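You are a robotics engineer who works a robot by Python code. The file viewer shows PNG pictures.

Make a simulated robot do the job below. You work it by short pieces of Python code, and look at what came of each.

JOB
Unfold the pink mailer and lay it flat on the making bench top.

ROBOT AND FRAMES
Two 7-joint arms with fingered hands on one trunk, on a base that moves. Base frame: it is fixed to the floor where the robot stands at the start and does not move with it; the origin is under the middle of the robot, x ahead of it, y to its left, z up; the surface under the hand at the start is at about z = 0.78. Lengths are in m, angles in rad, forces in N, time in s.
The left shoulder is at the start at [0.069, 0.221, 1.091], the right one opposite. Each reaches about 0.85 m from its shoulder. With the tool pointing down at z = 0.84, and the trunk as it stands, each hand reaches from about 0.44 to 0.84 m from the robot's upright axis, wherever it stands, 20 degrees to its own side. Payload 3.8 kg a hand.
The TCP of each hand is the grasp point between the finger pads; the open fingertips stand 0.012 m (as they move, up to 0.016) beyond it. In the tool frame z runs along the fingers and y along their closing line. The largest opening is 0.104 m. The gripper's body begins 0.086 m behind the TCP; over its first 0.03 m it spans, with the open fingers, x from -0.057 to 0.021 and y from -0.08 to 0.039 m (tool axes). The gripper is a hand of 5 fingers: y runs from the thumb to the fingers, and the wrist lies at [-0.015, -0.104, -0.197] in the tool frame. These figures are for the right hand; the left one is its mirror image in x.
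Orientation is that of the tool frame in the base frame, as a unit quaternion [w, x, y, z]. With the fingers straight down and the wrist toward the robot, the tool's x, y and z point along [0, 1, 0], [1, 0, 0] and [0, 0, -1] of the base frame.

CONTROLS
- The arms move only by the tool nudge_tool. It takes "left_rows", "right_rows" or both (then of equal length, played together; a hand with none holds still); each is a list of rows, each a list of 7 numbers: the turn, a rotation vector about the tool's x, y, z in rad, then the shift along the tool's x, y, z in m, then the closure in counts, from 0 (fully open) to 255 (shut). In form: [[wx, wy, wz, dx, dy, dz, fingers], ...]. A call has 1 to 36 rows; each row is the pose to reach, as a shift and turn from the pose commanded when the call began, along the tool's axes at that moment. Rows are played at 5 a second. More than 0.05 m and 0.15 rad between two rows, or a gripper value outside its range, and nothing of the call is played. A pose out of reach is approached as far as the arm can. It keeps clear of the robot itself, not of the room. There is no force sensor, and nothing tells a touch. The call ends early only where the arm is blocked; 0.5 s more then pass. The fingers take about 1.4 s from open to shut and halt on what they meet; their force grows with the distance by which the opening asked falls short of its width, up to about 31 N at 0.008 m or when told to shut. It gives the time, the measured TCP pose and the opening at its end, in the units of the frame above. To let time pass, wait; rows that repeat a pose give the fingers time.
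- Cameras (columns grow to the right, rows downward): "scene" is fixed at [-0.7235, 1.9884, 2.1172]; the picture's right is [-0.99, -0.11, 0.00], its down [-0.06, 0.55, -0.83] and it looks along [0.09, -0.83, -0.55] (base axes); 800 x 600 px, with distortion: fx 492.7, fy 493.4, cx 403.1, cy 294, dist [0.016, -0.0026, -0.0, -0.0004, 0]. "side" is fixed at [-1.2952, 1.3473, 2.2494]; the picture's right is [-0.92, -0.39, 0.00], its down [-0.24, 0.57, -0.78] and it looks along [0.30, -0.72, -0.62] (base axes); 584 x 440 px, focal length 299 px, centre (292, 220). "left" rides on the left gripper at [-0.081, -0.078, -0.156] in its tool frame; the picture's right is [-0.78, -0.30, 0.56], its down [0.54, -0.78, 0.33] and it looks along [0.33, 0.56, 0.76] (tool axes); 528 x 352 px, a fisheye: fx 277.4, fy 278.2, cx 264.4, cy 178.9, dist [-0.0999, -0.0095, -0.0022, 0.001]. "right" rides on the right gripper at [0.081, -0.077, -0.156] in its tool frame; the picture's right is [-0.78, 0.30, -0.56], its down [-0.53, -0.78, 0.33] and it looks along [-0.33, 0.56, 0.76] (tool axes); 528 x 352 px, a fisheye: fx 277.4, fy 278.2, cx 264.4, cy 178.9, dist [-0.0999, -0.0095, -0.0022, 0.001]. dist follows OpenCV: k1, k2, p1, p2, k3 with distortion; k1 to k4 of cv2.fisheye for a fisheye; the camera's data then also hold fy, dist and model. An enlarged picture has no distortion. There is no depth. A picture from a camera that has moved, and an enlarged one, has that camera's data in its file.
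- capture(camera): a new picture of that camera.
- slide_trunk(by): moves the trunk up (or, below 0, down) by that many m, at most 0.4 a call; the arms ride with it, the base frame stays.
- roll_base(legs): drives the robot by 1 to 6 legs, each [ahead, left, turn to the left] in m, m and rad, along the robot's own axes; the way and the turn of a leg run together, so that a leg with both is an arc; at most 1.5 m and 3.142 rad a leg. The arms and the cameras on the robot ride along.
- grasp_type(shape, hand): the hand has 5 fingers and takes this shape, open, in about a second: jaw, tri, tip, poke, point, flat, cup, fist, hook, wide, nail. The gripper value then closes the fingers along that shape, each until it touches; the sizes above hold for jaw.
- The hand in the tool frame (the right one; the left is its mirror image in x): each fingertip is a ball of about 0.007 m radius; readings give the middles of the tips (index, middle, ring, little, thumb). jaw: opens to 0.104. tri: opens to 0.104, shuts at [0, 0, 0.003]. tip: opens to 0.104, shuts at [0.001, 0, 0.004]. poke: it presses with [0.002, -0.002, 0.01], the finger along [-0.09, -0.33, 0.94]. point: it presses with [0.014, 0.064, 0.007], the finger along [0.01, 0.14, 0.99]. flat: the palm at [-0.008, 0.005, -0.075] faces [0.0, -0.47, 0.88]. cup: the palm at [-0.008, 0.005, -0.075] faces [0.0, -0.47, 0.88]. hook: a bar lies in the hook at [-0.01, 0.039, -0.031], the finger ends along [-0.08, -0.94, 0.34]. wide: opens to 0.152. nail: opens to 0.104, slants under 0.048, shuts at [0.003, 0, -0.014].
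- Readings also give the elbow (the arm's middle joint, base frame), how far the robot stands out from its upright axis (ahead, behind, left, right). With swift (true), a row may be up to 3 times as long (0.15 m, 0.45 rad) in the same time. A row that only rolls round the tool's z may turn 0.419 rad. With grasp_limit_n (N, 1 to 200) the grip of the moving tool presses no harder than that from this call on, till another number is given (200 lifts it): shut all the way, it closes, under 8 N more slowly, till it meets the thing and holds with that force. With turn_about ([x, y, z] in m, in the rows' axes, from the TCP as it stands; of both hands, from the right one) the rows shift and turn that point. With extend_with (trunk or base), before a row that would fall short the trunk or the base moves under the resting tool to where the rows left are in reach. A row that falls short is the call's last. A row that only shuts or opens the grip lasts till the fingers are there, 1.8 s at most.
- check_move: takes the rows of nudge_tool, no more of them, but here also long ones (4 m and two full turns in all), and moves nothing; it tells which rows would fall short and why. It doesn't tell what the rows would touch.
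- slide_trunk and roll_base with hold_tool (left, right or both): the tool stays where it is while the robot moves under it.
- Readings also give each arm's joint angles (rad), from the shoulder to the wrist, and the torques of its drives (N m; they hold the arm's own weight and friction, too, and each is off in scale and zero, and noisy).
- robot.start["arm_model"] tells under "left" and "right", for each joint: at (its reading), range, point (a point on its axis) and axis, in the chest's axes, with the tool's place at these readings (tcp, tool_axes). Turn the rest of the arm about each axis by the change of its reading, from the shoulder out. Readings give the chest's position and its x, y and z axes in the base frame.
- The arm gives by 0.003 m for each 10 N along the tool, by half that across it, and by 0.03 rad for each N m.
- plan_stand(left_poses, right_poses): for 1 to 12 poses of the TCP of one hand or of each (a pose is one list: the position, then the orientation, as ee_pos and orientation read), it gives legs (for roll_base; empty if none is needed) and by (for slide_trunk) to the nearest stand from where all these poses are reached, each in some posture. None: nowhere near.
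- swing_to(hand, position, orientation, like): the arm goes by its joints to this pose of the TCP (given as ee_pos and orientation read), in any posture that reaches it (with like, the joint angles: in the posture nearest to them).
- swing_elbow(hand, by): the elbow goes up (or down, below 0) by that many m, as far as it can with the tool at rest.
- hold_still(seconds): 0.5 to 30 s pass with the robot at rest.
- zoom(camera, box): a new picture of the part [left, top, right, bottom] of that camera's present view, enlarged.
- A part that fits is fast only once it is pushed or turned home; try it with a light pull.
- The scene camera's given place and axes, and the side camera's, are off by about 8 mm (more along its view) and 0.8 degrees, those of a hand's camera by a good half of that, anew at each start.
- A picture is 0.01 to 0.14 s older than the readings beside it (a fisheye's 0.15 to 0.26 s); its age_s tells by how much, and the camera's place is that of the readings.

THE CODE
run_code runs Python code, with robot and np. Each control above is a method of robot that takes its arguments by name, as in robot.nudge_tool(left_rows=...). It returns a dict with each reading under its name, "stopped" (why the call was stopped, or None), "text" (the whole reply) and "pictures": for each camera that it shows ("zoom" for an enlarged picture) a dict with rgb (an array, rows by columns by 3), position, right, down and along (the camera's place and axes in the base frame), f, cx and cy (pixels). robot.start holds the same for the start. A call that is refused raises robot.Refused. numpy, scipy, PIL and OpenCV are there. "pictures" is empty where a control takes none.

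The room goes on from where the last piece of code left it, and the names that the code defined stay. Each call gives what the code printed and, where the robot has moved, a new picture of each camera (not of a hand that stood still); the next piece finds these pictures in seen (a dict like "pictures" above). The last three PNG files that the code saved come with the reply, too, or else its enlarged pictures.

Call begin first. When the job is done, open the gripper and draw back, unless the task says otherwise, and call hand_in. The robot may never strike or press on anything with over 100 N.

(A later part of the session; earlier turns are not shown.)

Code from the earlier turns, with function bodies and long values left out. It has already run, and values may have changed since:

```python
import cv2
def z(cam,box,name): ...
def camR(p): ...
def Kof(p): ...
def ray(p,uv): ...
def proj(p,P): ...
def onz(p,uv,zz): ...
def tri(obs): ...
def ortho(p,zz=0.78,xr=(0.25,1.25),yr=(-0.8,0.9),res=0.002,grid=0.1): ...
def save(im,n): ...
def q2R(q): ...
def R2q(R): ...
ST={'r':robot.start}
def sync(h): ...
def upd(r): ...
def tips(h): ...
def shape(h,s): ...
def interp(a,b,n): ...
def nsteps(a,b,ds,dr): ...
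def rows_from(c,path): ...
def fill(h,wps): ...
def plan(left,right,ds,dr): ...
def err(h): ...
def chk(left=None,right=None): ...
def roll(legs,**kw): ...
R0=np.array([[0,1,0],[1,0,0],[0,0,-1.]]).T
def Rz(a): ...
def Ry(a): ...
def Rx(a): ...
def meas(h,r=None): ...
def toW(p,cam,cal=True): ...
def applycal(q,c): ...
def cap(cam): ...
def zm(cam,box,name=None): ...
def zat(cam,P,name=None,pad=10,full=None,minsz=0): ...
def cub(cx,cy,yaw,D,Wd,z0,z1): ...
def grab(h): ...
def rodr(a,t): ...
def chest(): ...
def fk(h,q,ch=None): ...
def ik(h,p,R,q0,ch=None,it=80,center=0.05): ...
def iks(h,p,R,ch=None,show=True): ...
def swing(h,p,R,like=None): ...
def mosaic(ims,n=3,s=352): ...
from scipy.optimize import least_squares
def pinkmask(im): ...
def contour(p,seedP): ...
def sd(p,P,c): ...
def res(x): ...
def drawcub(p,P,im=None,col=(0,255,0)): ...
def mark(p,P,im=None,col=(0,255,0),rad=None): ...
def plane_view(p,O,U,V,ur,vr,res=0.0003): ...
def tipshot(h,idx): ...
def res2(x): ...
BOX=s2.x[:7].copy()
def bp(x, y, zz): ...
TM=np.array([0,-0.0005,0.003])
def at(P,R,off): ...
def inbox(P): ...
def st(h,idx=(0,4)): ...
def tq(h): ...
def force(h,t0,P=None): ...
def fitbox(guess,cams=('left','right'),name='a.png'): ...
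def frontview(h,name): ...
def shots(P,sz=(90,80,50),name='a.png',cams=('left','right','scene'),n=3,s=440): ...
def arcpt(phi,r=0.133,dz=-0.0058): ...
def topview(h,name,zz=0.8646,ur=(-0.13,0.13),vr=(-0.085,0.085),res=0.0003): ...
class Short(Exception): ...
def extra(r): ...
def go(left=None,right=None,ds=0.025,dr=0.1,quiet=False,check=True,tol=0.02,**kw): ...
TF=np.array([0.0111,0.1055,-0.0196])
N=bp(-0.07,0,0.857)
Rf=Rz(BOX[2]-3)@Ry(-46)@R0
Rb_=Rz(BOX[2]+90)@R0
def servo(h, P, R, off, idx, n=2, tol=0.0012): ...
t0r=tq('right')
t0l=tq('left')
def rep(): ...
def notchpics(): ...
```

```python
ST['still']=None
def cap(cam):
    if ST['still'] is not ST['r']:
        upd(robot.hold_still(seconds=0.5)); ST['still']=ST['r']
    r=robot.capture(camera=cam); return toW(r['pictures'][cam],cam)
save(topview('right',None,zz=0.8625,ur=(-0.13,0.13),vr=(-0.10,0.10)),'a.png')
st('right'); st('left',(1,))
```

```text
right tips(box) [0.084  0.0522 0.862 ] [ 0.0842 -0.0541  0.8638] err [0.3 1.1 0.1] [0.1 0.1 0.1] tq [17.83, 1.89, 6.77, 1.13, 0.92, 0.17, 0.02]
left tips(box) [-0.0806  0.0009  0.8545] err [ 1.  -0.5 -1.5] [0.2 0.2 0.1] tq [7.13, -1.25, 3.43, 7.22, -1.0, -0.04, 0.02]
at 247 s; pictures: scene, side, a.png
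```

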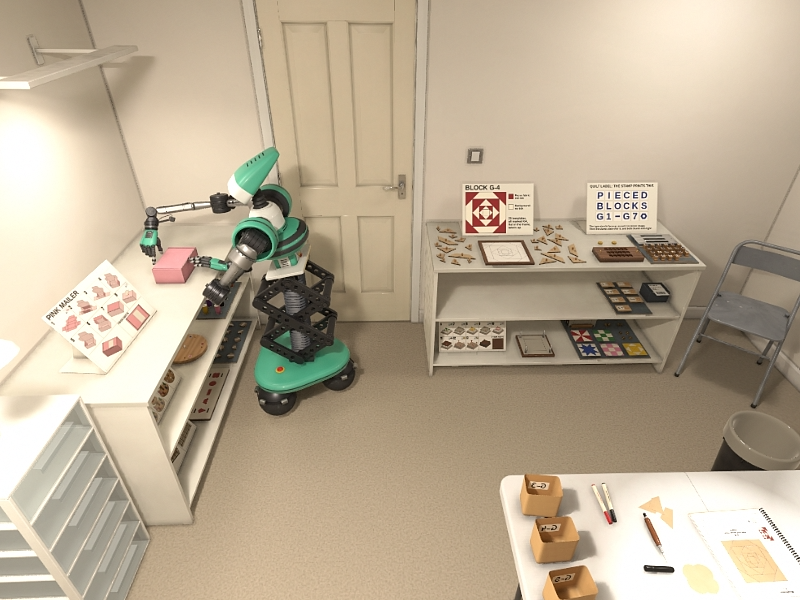

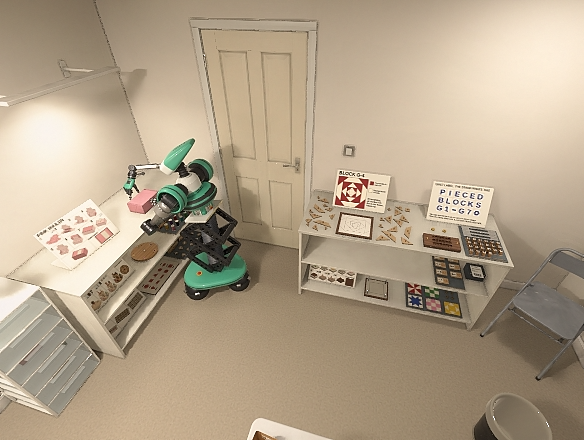

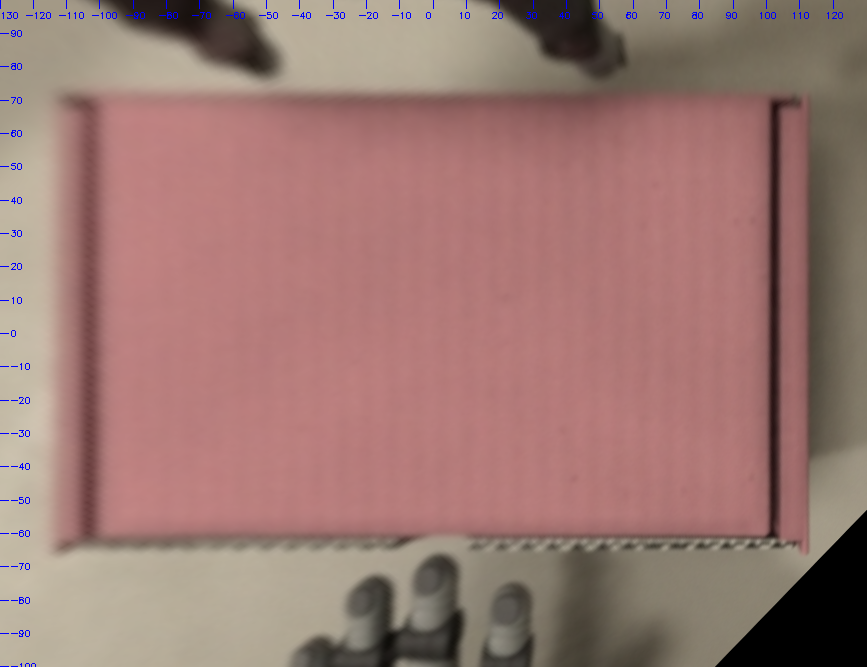

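```python
BOX[0]+=0.003; N=bp(-0.07,0,0.857)
t0r=tq('right'); t0l=tq('left')
for xl,zl,xr,zr in ((-0.0735,0.857,0.077,0.8645),(-0.071,0.857,0.073,0.8645),(-0.069,0.8565,0.070,0.863),(-0.067,0.856,0.067,0.8615)):
    go(left=[at(bp(xl,0.001,zl),Rf,TF)],right=[at(bp(xr,0,zr),Rb_,TM)],quiet=True,check=False); rep()
notchpics()
```

```text
L [-0.0722 -0.0003  0.8563] [-2.  -0.1 -0.4]  R [0.0776 0.0514 0.8645] [ 0.076  -0.0553  0.8667] [ 1.9 -1.   1.2]
 L [-0.0712  0.0001  0.8572] [-4.6 -0.1 -0.2]  R [0.0752 0.057  0.8668] [ 0.0768 -0.0529  0.8668] [ 4.8 -0.5  1.8]
 L [-0.0724 -0.0003  0.8576] [-8.7 -0.3 -0.8]  R [0.0736 0.0562 0.8668] [ 0.074  -0.0535  0.8658] [9.2 0.1 3.5]
 L [-0.072  -0.0012  0.858 ] [-12.8  -0.5  -1. ]  R [0.07   0.056  0.8664] [ 0.0723 -0.0539  0.8677] [14.1  0.6  5.6]
at 250 s; pictures: scene, right, left, side, a.png
```

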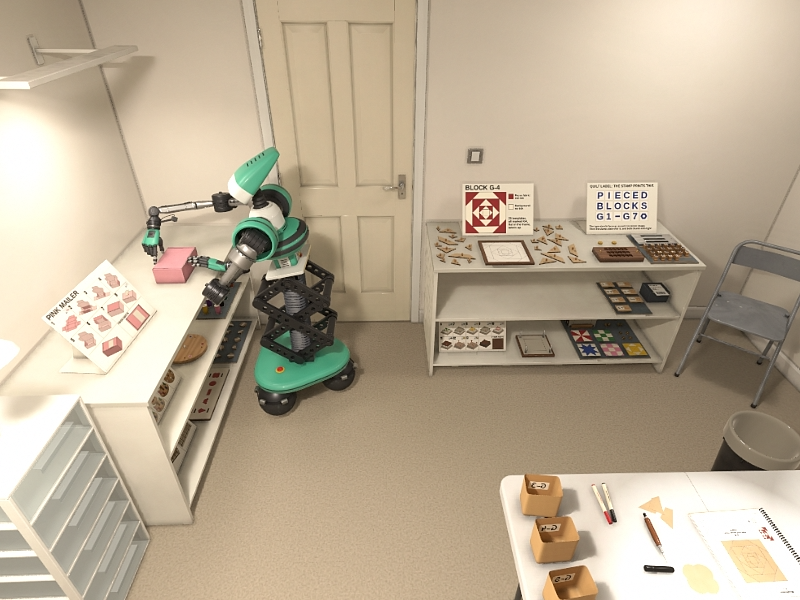

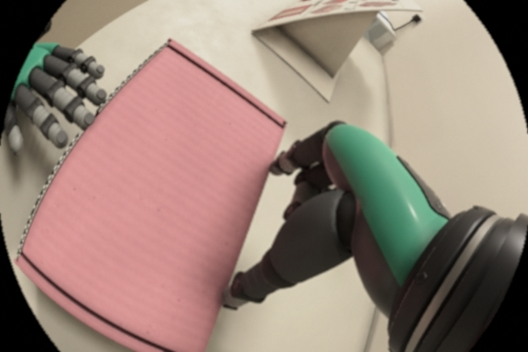

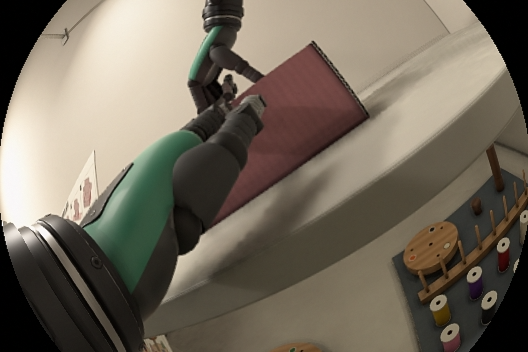

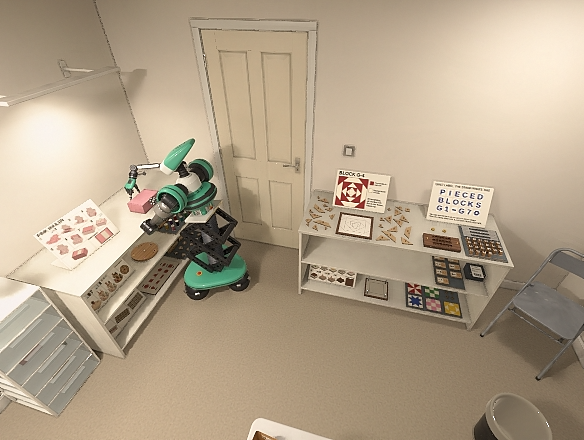

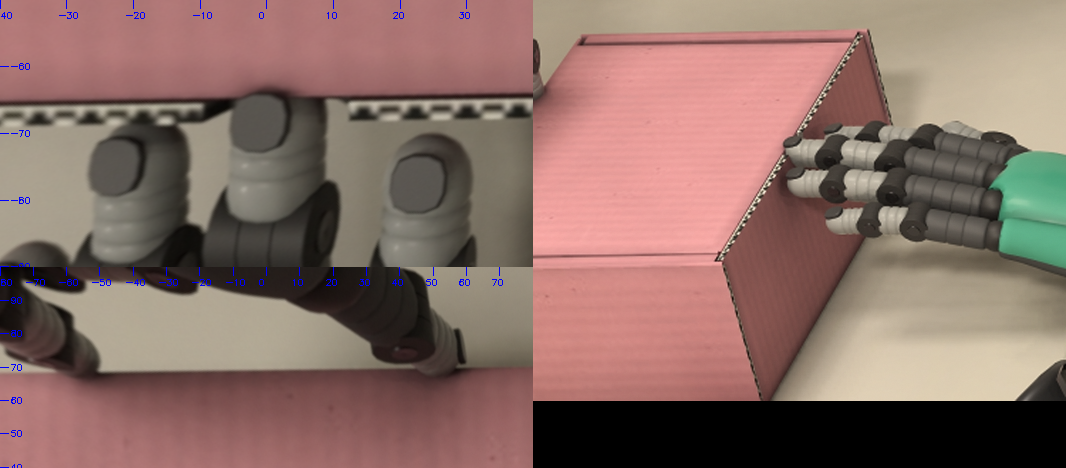

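```python
for xl,zl in ((-0.067,0.859),(-0.067,0.862),(-0.067,0.865)):
    go(left=[at(bp(xl,0.001,zl),Rf,TF)],quiet=True,check=False); rep()
notchpics()
```

```text
L [-0.0725  0.0001  0.8636] [-12.9  -0.4  -0.7]  R [0.071  0.0548 0.8659] [ 0.0715 -0.054   0.8667] [15.2  0.6  6. ]
 L [-0.0745 -0.0008  0.8675] [-13.7   0.2   1. ]  R [0.07   0.0555 0.8653] [ 0.072  -0.0536  0.8661] [14.7 -1.   6.6]
 L [-0.0736 -0.0003  0.8645] [-14.3   0.3   0.6]  R [0.0705 0.0536 0.8675] [ 0.0707 -0.0553  0.8682] [14.3  0.2  5.2]
at 253 s; pictures: scene, left, side, a.png
```

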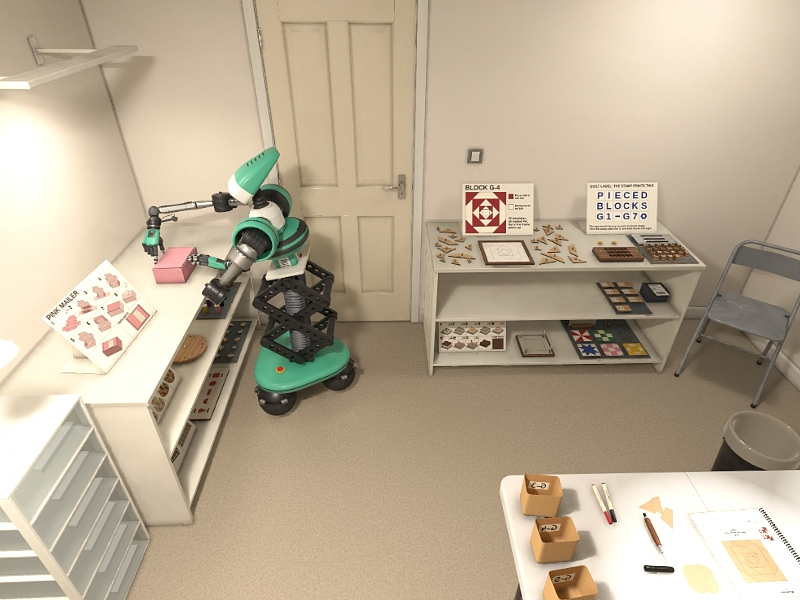

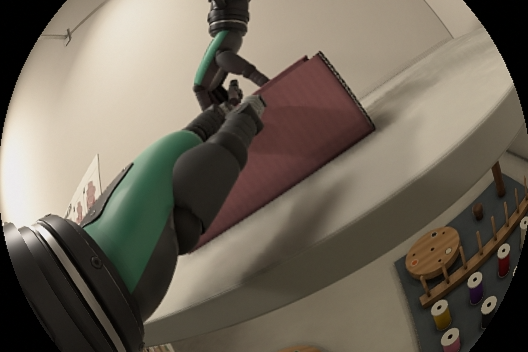

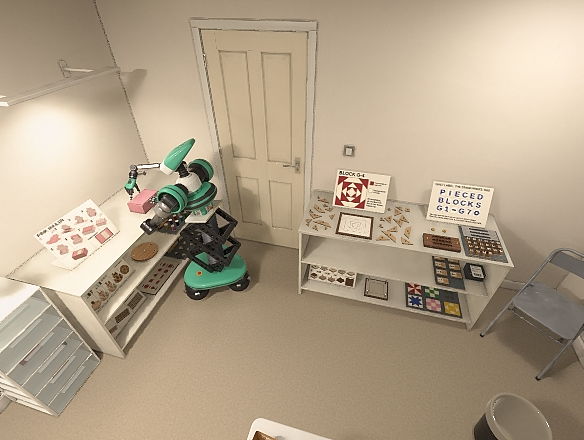

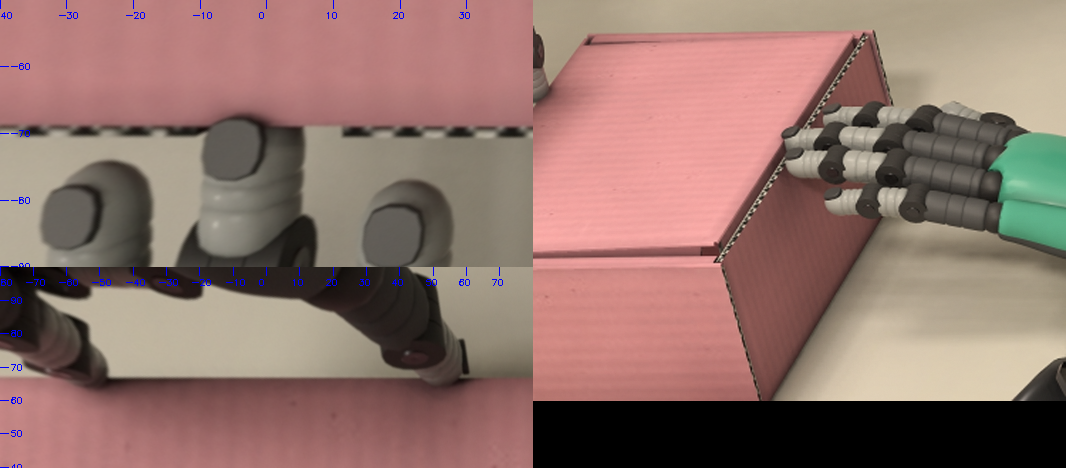

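```python
def arcL(phi,r=0.1315):
    a=np.radians(phi); return bp(0.064-r*np.cos(a),0.001,0.863+r*np.sin(a))
for seg in ((2.5,4,5.5),(7,8.5,10),(11.5,13,14.5)):
    go(left=[at(arcL(a),Rf,TF) for a in seg],quiet=True,check=False); rep()
def boxpics(name='a.png',extra=()):
    P=[bp(0.07,0.114,0.865),bp(-0.07,-0.114,0.92),bp(-0.07,0.114,0.78),bp(0.07,-0.114,0.92)]+list(extra)
    save(zat('scene',P,pad=3)['rgb'],name)
boxpics()
```

```text
L [-0.0747  0.0002  0.8829] [-12.3   0.6   0.6]  R [0.0708 0.0594 0.8697] [ 0.0704 -0.0542  0.8676] [13.5 -3.6  4.7]
 L [-0.0709 -0.0002  0.8898] [-15.1   1.    1. ]  R [0.069  0.0585 0.8678] [ 0.0703 -0.0543  0.8681] [14.2  0.7  4.7]
 L [-0.0692 -0.0004  0.9012] [-13.6   1.1   1.5]  R [0.0687 0.0568 0.8675] [ 0.0677 -0.0543  0.8686] [13.6  1.2  5. ]
at 257 s; pictures: scene, left, side, a.png
```

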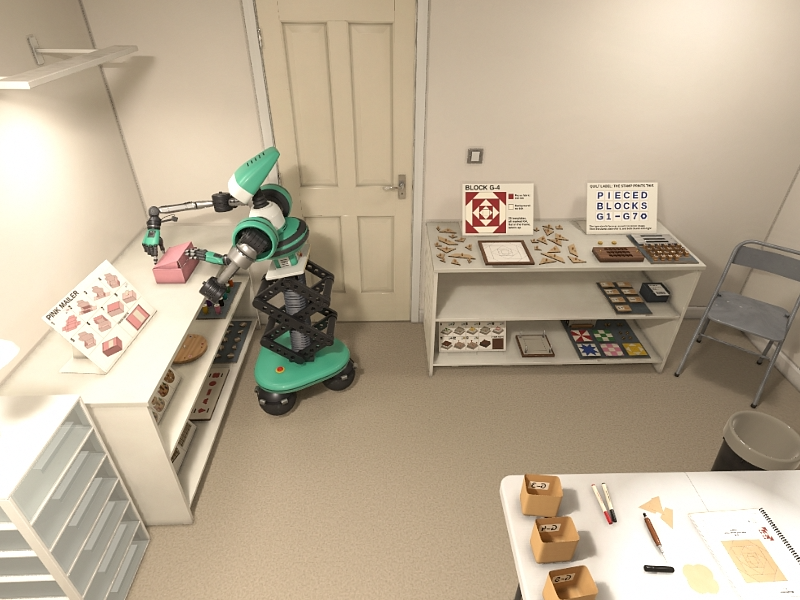

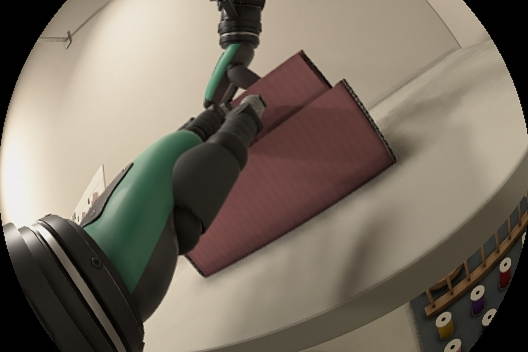

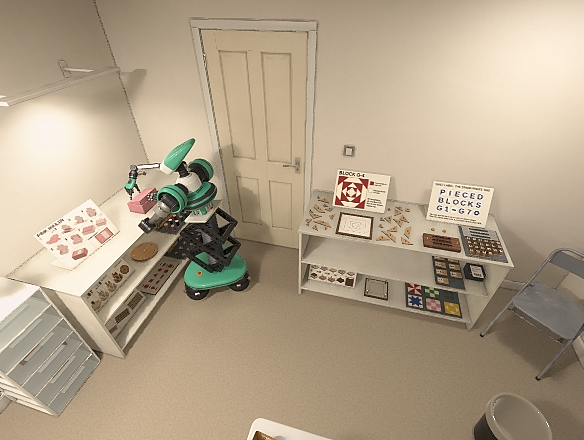

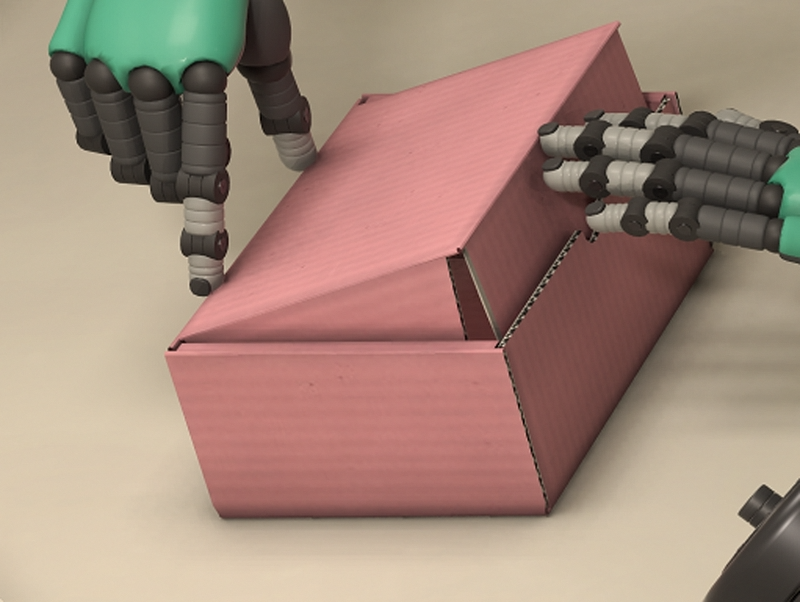

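```python
for seg,r_ in (((16,17.5,19),0.1325),((20.5,22,23.5),0.133),((25,26.5,28,29.5),0.133)):
    go(left=[at(arcL(a,r_),Rf,TF) for a in seg],quiet=True,check=False); rep()
boxpics(extra=[bp(-0.05,-0.11,0.95)])
```

```text
L [-0.0662  0.0001  0.9105] [-14.2   1.7   1.9]  R [0.069  0.0551 0.8677] [ 0.069  -0.0537  0.8669] [12.5  1.   6.3]
 L [-0.063  -0.0004  0.9219] [-11.6   1.    2. ]  R [0.0685 0.0503 0.8667] [ 0.0679 -0.0542  0.8676] [11.5 -0.1  6. ]
 L [-0.0556  0.0006  0.9335] [-13.6   1.5   2.1]  R [0.0691 0.0517 0.8659] [ 0.0668 -0.0542  0.8667] [10.3 -2.9  6.5]
at 261 s; pictures: scene, left, side, a.png
```

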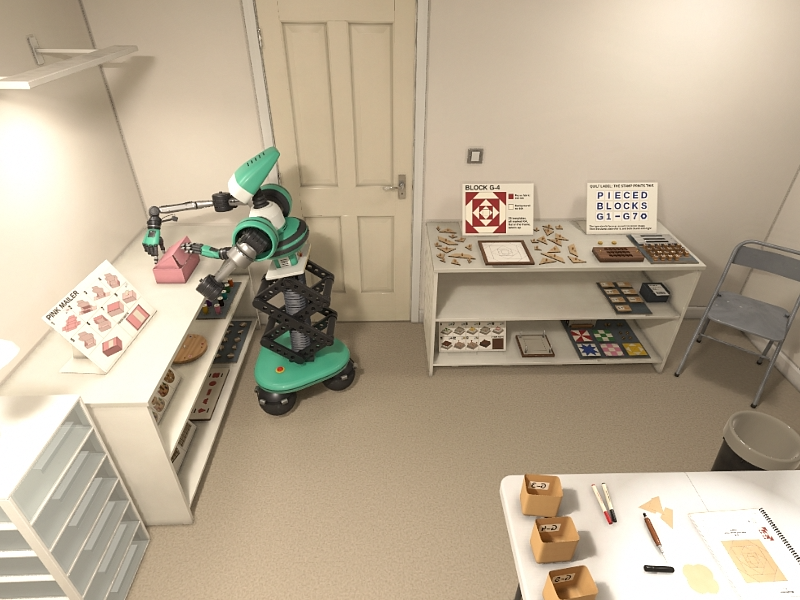

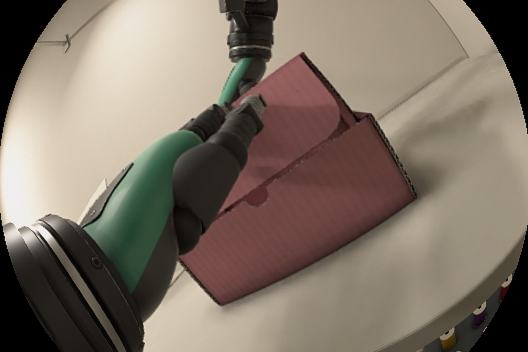

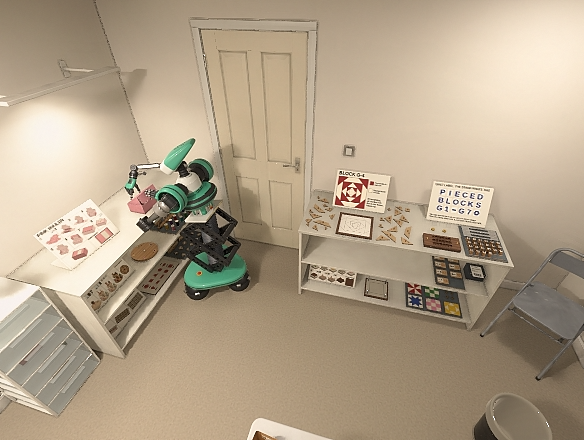

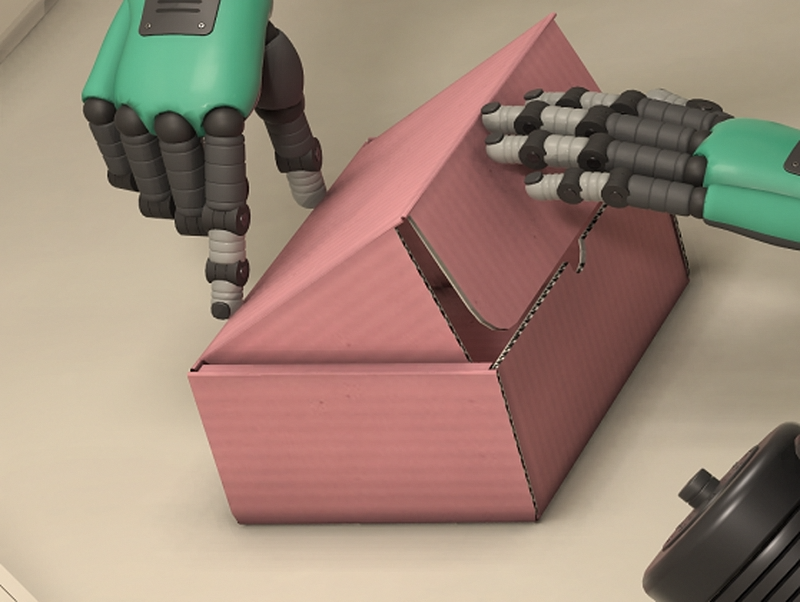

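```python
for seg,r_ in (((31.5,33.5,35.5),0.1335),((37.5,39.5,41.5),0.134),((43.5,45.5,47.5),0.134)):
    go(left=[at(arcL(a,r_),Rf,TF) for a in seg],quiet=True,check=False); rep()
boxpics('b.png',extra=[bp(-0.05,-0.11,0.98)])
go(left=[at(arcL(47,0.15),Rf,TF),at(arcL(45,0.19),Rf,TF)],ds=0.006); rep()
cap('left')
boxpics(extra=[bp(-0.05,-0.11,0.98)])
```

```text
L [-0.0482 -0.0016  0.9453] [-13.4   1.7   2.5]  R [0.0682 0.0609 0.8682] [ 0.0687 -0.0535  0.8671] [ 8.3 -3.   5.8]
 L [-0.0377 -0.0012  0.9572] [-12.    1.9   2.5]  R [0.0681 0.0601 0.8688] [ 0.0684 -0.0532  0.8669] [ 8.5 -1.4  6.2]
 L [-0.0287 -0.0015  0.9675] [-13.    1.4   2.3]  R [0.0682 0.0597 0.8687] [ 0.0684 -0.0529  0.8668] [ 8.6 -0.4  5.6]
left p [ 0.5156 -0.1526  0.9075] err [ 2.9 -1.2 -0.3] [0.1 0.2 0. ] w 0.0962
 L [-0.0654 -0.0007  0.9972] [-5.6  1.2 -0.7]  R [0.0658 0.0554 0.8636] [ 0.0661 -0.0531  0.8636] [-0.4 -0.2 -0.3]
at 268 s; pictures: scene, right, left, side, b.png, a.png
```

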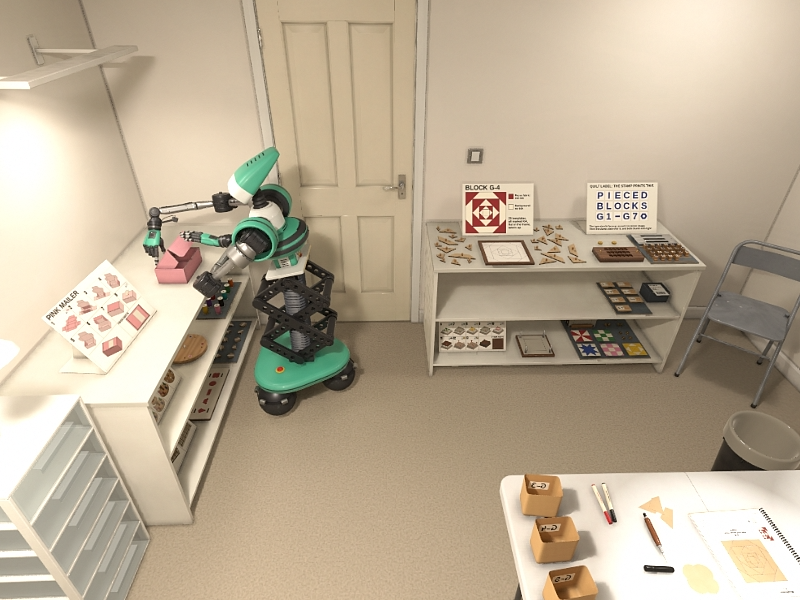

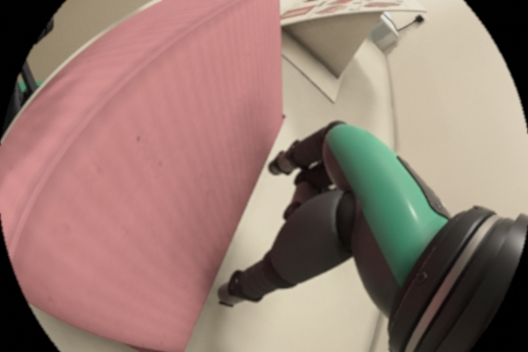

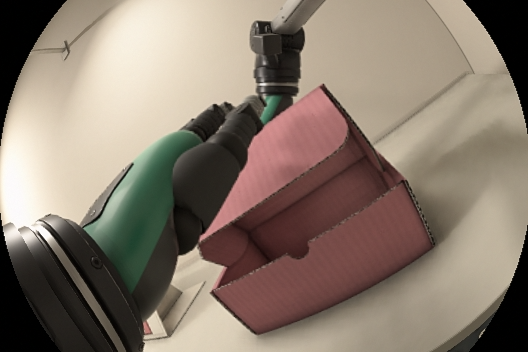

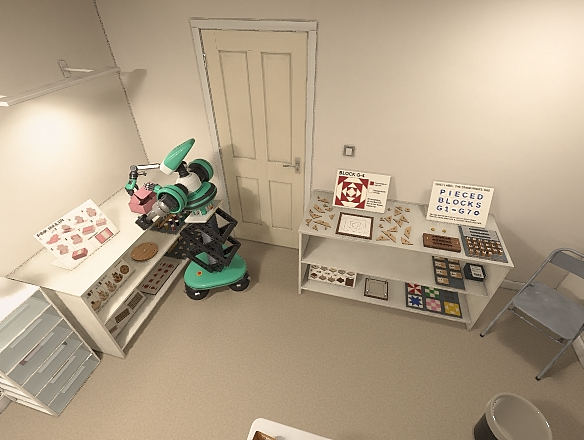

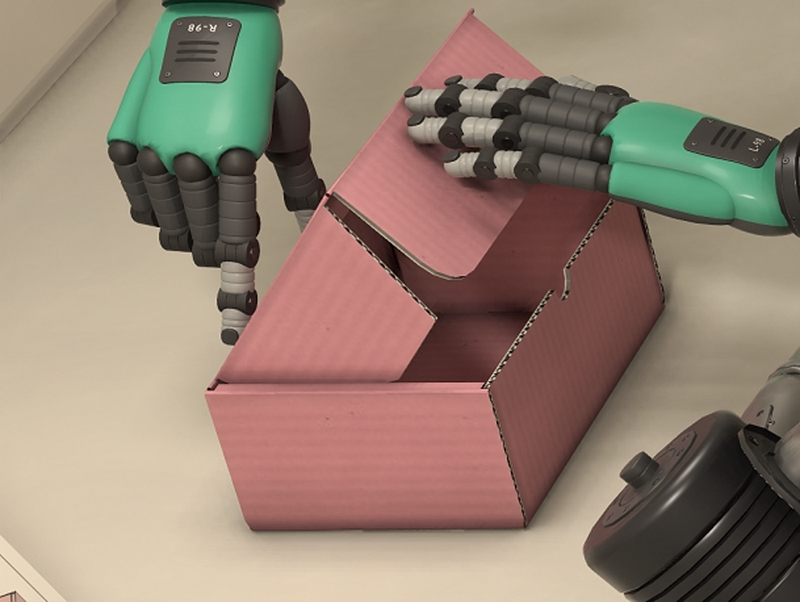

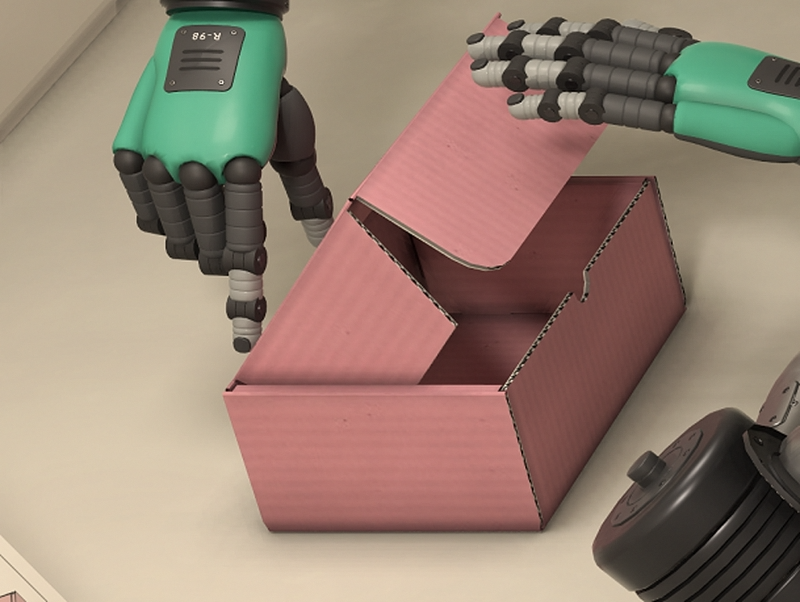

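```python
go(right=[at(bp(0.09,0,0.875),Rb_,TM),at(bp(0.095,-0.02,0.95),Rb_,TM),at(bp(0.09,-0.17,0.99),Rz(70)@R0,TM),((0.60,-0.37,0.97),Rz(45)@Rx(10)@R0)],ds=0.025)
go(left=[((0.52,-0.08,0.95),Rz(-10)@Ry(-30)@R0),((0.54,0.02,0.95),Rz(-30)@Ry(-15)@R0)],ds=0.025)
shape('left','tip')
PB=cub(BOX[0]-0.007,BOX[1],BOX[2],0.18,0.228,0.78,0.97)
pl=zat('left',PB,'a.png',pad=0); pr=zat('right',PB,'b.png',pad=0)
```

```text
right p [ 0.5977 -0.3693  0.9714] err [-2.3  0.7  1.4] [ 0.1 -0.1 -0.1] w 0.0957
Traceback (most recent call last):
  File "code45", line 3, in <module>
    go(left=[((0.52,-0.08,0.95),Rz(-10)@Ry(-30)@R0),((0.54,0.02,0.95),Rz(-30)@Ry(-15)@R0)],ds=0.025)
    ~~^^^^^^^^^^^^^^^^^^^^^^^^^^^^^^^^^^^^^^^^^^^^^^^^^^^^^^^^^^^^^^^^^^^^^^^^^^^^^^^^^^^^^^^^^^^^^^
  File "code31", line 10, in go
    if 'fall short' in t: raise Short(t[:500])
                          ^^^^^^^^^^^^^^^^^^^^
Short: left hand would fall short: row 5, 6, 7, 8, 9 (row 5: joint 4 at its end (1 is at the shoulder); short by 0.021 m and 0.087 rad; another posture of the arm reaches the last pose; with extend_with the robot looks for a place from which the rows are in reach)
left fingertips at the last pose, as now bent (base frame): [[0.609, 0.048, 0.998], [0.628, 0.065, 0.995], [0.628, 0.089, 0.998], [0.613, 0.119, 1.004], [0.557, 0.038, 1.01]]
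at 273 s; pictures: scene, right, side
```

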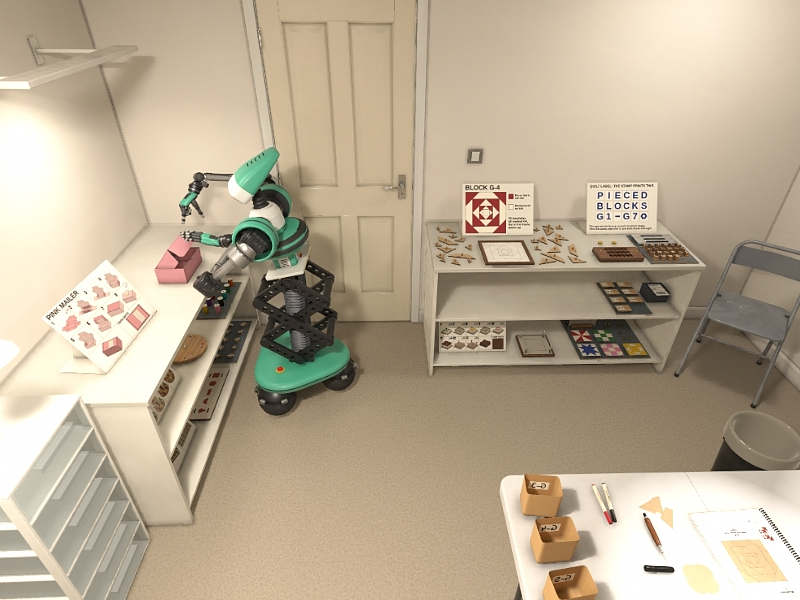

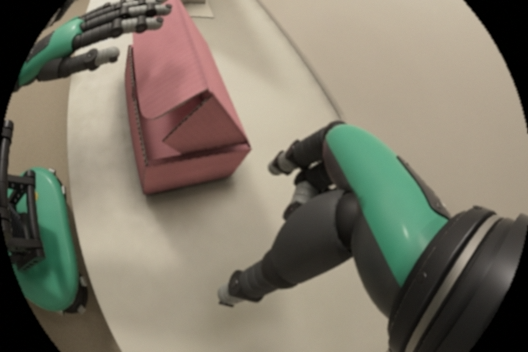

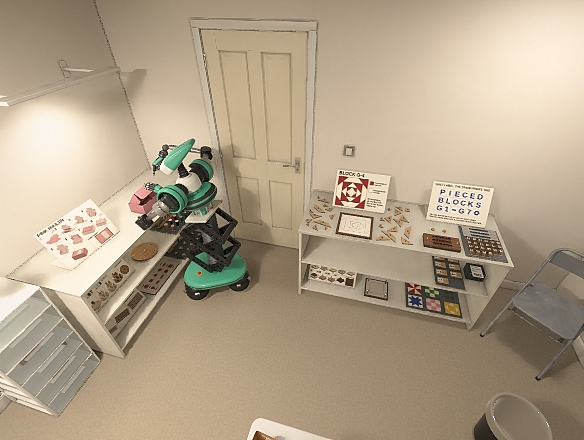

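```python
# fold angles in degrees, 0 = flat, 90 = folded as in the box
DIM=dict(hx=0.067,hy=0.1125,Hf=0.080,Hb=0.082,Wf=0.109,Ll=0.131,Wl=0.1005,Lt=0.070,Ld=0.070,Hs=0.082,Wr=0.0065,Hi=0.079,Le=0.060)
ANG=dict(front=90,back=90,lid=42,tuck=72,dustL=90,dustR=90,sideL=90,sideR=90,rimL=90,rimR=90,innL=90,innR=90,efL=90,efR=90,ebL=90,ebR=90)
def child(F,o,d,ang):
    # F=(R,t); hinge through o (2D in F), child's x along d (2D unit), folded up by ang
    R,t=F; d3=np.array([d[0],d[1],0.]); n=np.array([0,0,1.]); y=np.cross(n,d3); a=np.radians(ang)
    return (R@np.c_[np.cos(a)*d3+np.sin(a)*n,y,-np.sin(a)*d3+np.cos(a)*n],t+R@np.array([o[0],o[1],0.]))
def model(pose=None,A=None,D=None):
    pose=BOX[:3] if pose is None else pose; A={**ANG,**(A or {})}; D={**DIM,**(D or {})}; g=type('o',(),D)
    Fr={}; Po={}
    def rect(L,w): return [(0,-w),(L,-w),(L,w),(0,w)]
    Fr['floor']=(Rz(pose[2]),np.array([pose[0],pose[1],0.7812])); Po['floor']=[(-g.hx,-g.hy),(g.hx,-g.hy),(g.hx,g.hy),(-g.hx,g.hy)]
    Fr['front']=child(Fr['floor'],(-g.hx,0),(-1,0),A['front']); Po['front']=rect(g.Hf,g.Wf)
    Fr['back']=child(Fr['floor'],(g.hx,0),(1,0),A['back']); Po['back']=rect(g.Hb,g.Wf)
    Fr['lid']=child(Fr['back'],(g.Hb,0),(1,0),A['lid']); Po['lid']=rect(g.Ll,g.Wl)
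    Fr['tuck']=child(Fr['lid'],(g.Ll,0),(1,0),A['tuck']); Po['tuck']=[(0,-g.Wl),(g.Lt-.02,-g.Wl),(g.Lt-.006,-g.Wl+.006),(g.Lt,-g.Wl+.02),(g.Lt,g.Wl-.02),(g.Lt-.006,g.Wl-.006),(g.Lt-.02,g.Wl),(0,g.Wl)]
    for s,S in ((1,'L'),(-1,'R')):
        Fr['dust'+S]=child(Fr['lid'],(0,s*g.Wl),(0,s),A['dust'+S]); Po['dust'+S]=[(u,-s*v) for u,v in [(0,0.003),(0.035,0.015),(0.06,0.04),(g.Ld,0.07),(g.Ld,0.118),(0,0.126)]]
        Fr['side'+S]=child(Fr['floor'],(0,s*g.hy),(0,s),A['side'+S]); Po['side'+S]=rect(g.Hs,0.0685)
        Fr['rim'+S]=child(Fr['side'+S],(g.Hs,0),(1,0),A['rim'+S]); Po['rim'+S]=rect(g.Wr,0.065)
        Fr['inn'+S]=child(Fr['rim'+S],(g.Wr,0),(1,0),A['inn'+S]); Po['inn'+S]=rect(g.Hi,0.065)
        ear=[(0,0.003),(g.Le,0.003),(g.Le,0.06),(g.Le-0.015,0.076),(0,0.079)]
        Fr['ef'+S]=child(Fr['front'],(0,-s*g.Wf),(0,-s),A['ef'+S]); Po['ef'+S]=[(u,s*v) for u,v in ear]
        Fr['eb'+S]=child(Fr['back'],(0,s*g.Wf),(0,s),A['eb'+S]); Po['eb'+S]=[(u,-s*v) for u,v in ear]
    return Fr,{k:np.c_[np.array(Po[k]),np.zeros(len(Po[k]))]@Fr[k][0].T+Fr[k][1] for k in Po}
def overlay(p,keys=None,im=None,col=(0,255,0),**kw):
    im=p['rgb'].copy() if im is None else im; Fr,P=model(**kw)
    for k in (keys or P):
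        Q=P[k]; Q=np.concatenate([np.linspace(Q[i],Q[(i+1)%len(Q)],6) for i in range(len(Q))])
        cv2.polylines(im,[(proj(p,Q)*8).astype(np.int32)],True,col,1,cv2.LINE_AA,3)
    return im
def allpts(keys=None,**kw):
    P=model(**kw)[1]; return np.concatenate([P[k] for k in (keys or P)])
BOX[0]-=0.011
go(left=[((0.49,-0.13,0.88),Rz(-5)@Ry(-40)@R0)])
KB=['front','back','lid','tuck','dustL','dustR','sideL','sideR','rimL','rimR']
pl=zat('left',allpts(),pad=5); pr=zat('right',allpts(),pad=5)
save(mosaic([overlay(pl,KB),overlay(pr,KB)],2,600),'a.png')
```

```text
left p [ 0.4927 -0.1302  0.8786] err [ 2.7 -0.2 -1.4] [-0.  0.  0.] w 0.0962
at 274 s; pictures: scene, left, side, a.png
```

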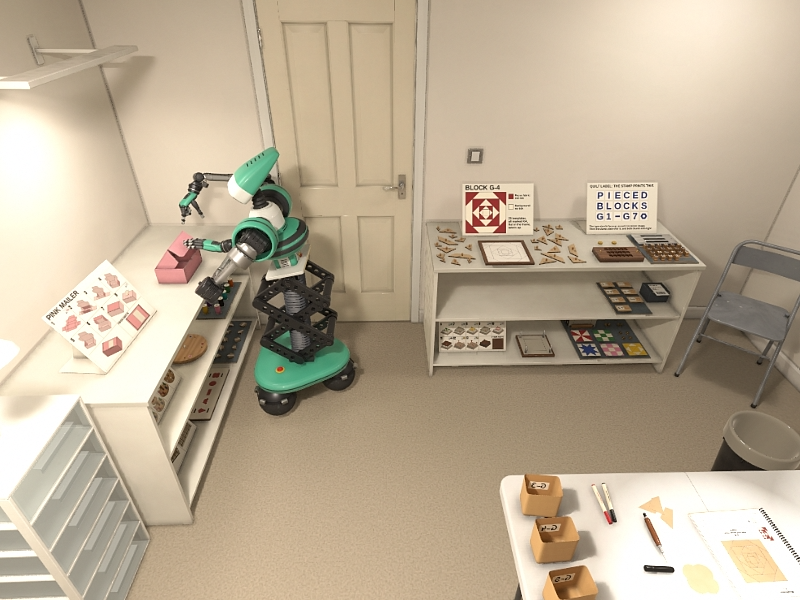

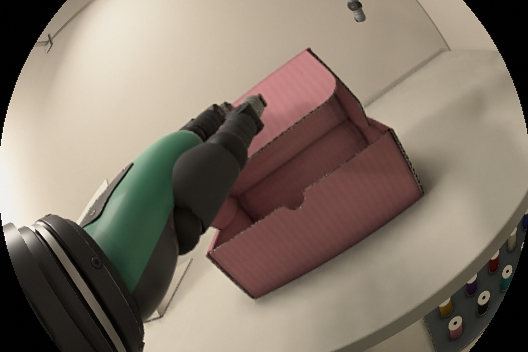

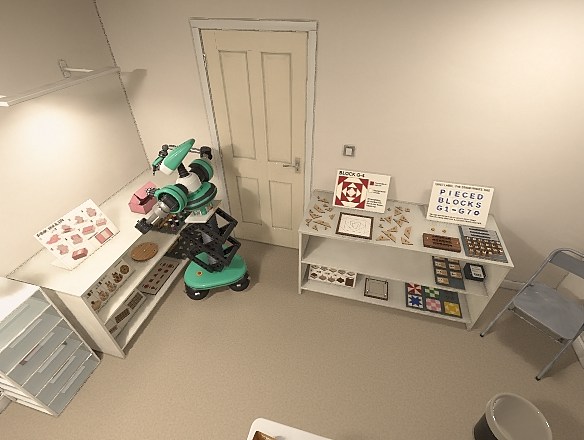

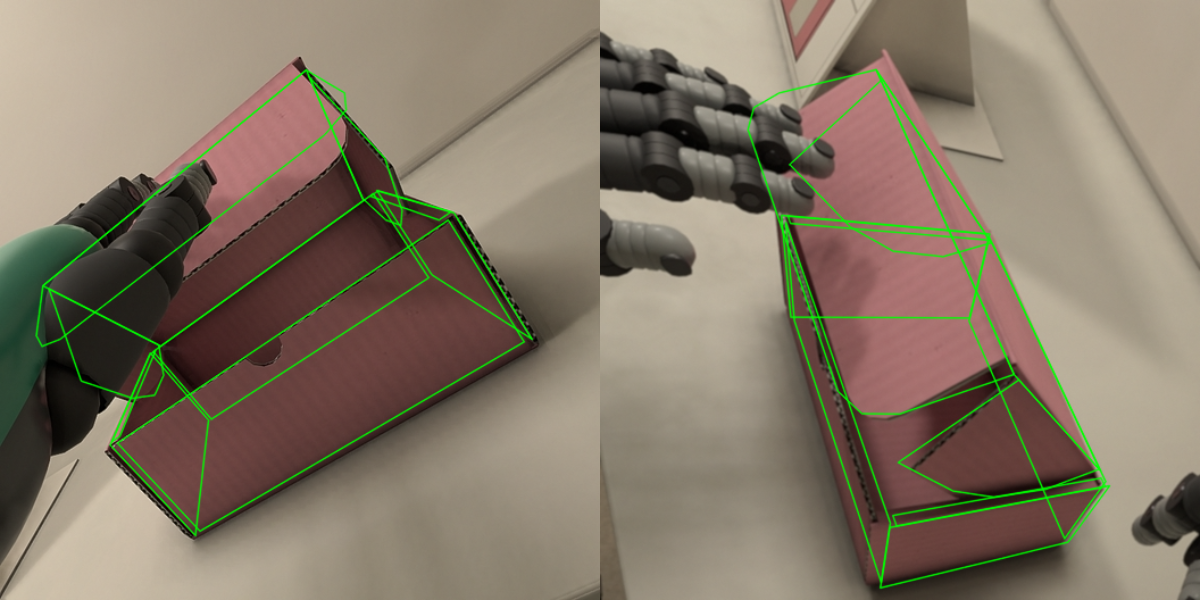

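```python
def fitm(obs,free,scale=1.0,commit=True,dims=()):
    # obs: (picture, panel, (u,v) in panel or vertex index, pixel)
    def unpack(x):
        pose=np.array(BOX[:3]); A={}; D={}; i=0
        for f in free:
            if f=='pose': pose=x[i:i+3]; i+=3
            else: A[f]=x[i]; i+=1
        for d in dims: D[d]=x[i]; i+=1
        return pose,A,D
    x0=np.concatenate([BOX[:3] if f=='pose' else [ANG[f]] for f in free]+[[DIM[d]] for d in dims])
    sc=np.concatenate([[.001,.001,.3] if f=='pose' else [1] for f in free]+[[.001] for d in dims])
    def r(x):
        Fr,P=model(*unpack(x)); out=[]
        for p,k,v,uv in obs:
            X=P[k][v] if np.isscalar(v) else Fr[k][0]@np.array(list(v)+[0]*(3-len(v)))+Fr[k][1]
            out.append(proj(p,X)[0]-np.array(uv)*scale)
        return np.concatenate(out)
    s=least_squares(r,x0,x_scale=sc,loss='soft_l1',f_scale=2); pose,A,D=unpack(s.x)
    print('pose',pose,{k:round(v,1) for k,v in A.items()},{k:round(v,4) for k,v in D.items()},'res',np.round(np.hypot(*s.fun.reshape(-1,2).T),1))
    if commit: BOX[:3]=pose; ANG.update(A); DIM.update(D)
fitm([(pl,'lid',1,(299,61)),(pl,'tuck',1,(346,125)),(pl,'sideR',1,(460,214)),(pl,'sideR',0,(537,345)),(pl,'sideL',2,(107,452)),(pl,'sideL',3,(195,538)),
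      (pr,'lid',2,(284,52)),(pr,'lid',1,(412,361)),(pr,'tuck',3,(262,418)),(pr,'sideR',1,(278,526)),(pr,'sideR',0,(268,585)),(pr,'sideR',3,(467,540))],['pose','lid','tuck'],528/600,dims=('Ll','Lt'))
save(mosaic([overlay(pl,KB),overlay(pr,KB)],2,600),'a.png')
```

```text
pose [ 0.6278 -0.1415 -0.0191] {'lid': np.float64(38.7), 'tuck': np.float64(98.8)} {'Ll': np.float64(0.1333), 'Lt': np.float64(0.0773)} res [1.9 8.9 4.9 2.2 3.5 2.3 3.7 1.7 0.5 1.5 2.2 6.1]
at 274 s; pictures: a.png
```

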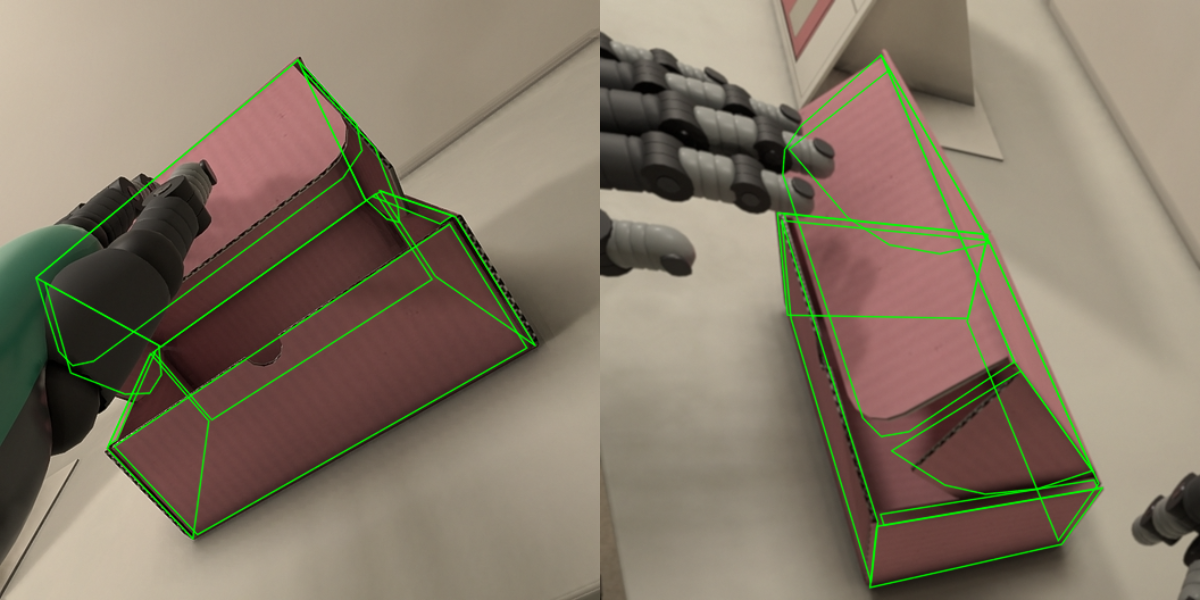

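```python
ANG['tuck']=92; DIM['Lt']=0.070
Rh=Rz(BOX[2])@Rx(30)@R0
go(right=[at(bp(-0.028,-0.135,0.92),Rh,TM)+(140,)],ds=0.025); print(ST['r']['right_fingertips'])
TM=np.array(ST['r']['right_fingertips'])[[0,4]].mean(0)
oR=servo('right',bp(-0.028,-0.1112,0.878),Rh,TM,(0,4)); st('right'); t0r=tq('right')
go(right=[at(bp(-0.028,-0.1112,0.868)+oR,Rh,TM),at(bp(-0.028,-0.1112,0.863)+oR,Rh,TM)],quiet=True); st('right'); print(force('right',t0r))
Rf=Rz(BOX[2]-3)@Ry(-40)@R0
go(left=[at(bp(-0.095,0.01,0.93),Rf,TF),at(bp(-0.09,0.01,0.902),Rf,TF),at(bp(-0.025,0.01,0.902),Rf,TF)],ds=0.012); t0l=tq('left')
boxpics(extra=[bp(-0.05,-0.11,0.98)])
```

```text
right p [ 0.5999 -0.2786  0.9235] err [-0.4 -0.6  0.9] [-0.  -0.1 -0.1] w 0.0455
[[0.0006, 0.0286, 0.0043], [-0.0086, -0.004, -0.0476], [-0.0252, -0.0081, -0.0551], [-0.0358, -0.0083, -0.0625], [-0.0005, -0.03, 0.0027]]
right tips(box) [ 0.0031 -0.1111  0.878 ] [-0.0579 -0.1123  0.8789] err [-0.1  0.2  1.1] [ 0.2 -0.1 -0. ] tq [10.78, 2.71, 8.53, 0.1, 0.12, 0.68, -0.1]
right tips(box) [ 0.0031 -0.1118  0.8711] [-0.0582 -0.1117  0.8729] err [-0.1 -0.6  9. ] [ 0.4 -0.4  0.1] tq [4.7, 1.83, 3.04, 1.03, 0.18, -0.85, -0.38]
[ 0.1532 -2.2689 12.4859]
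left p [ 0.5347 -0.14    0.8183] err [ 0.6 -1.  -0.9] [0.1 0.2 0.1] w 0.0962
at 284 s; pictures: scene, right, left, side, a.png
```

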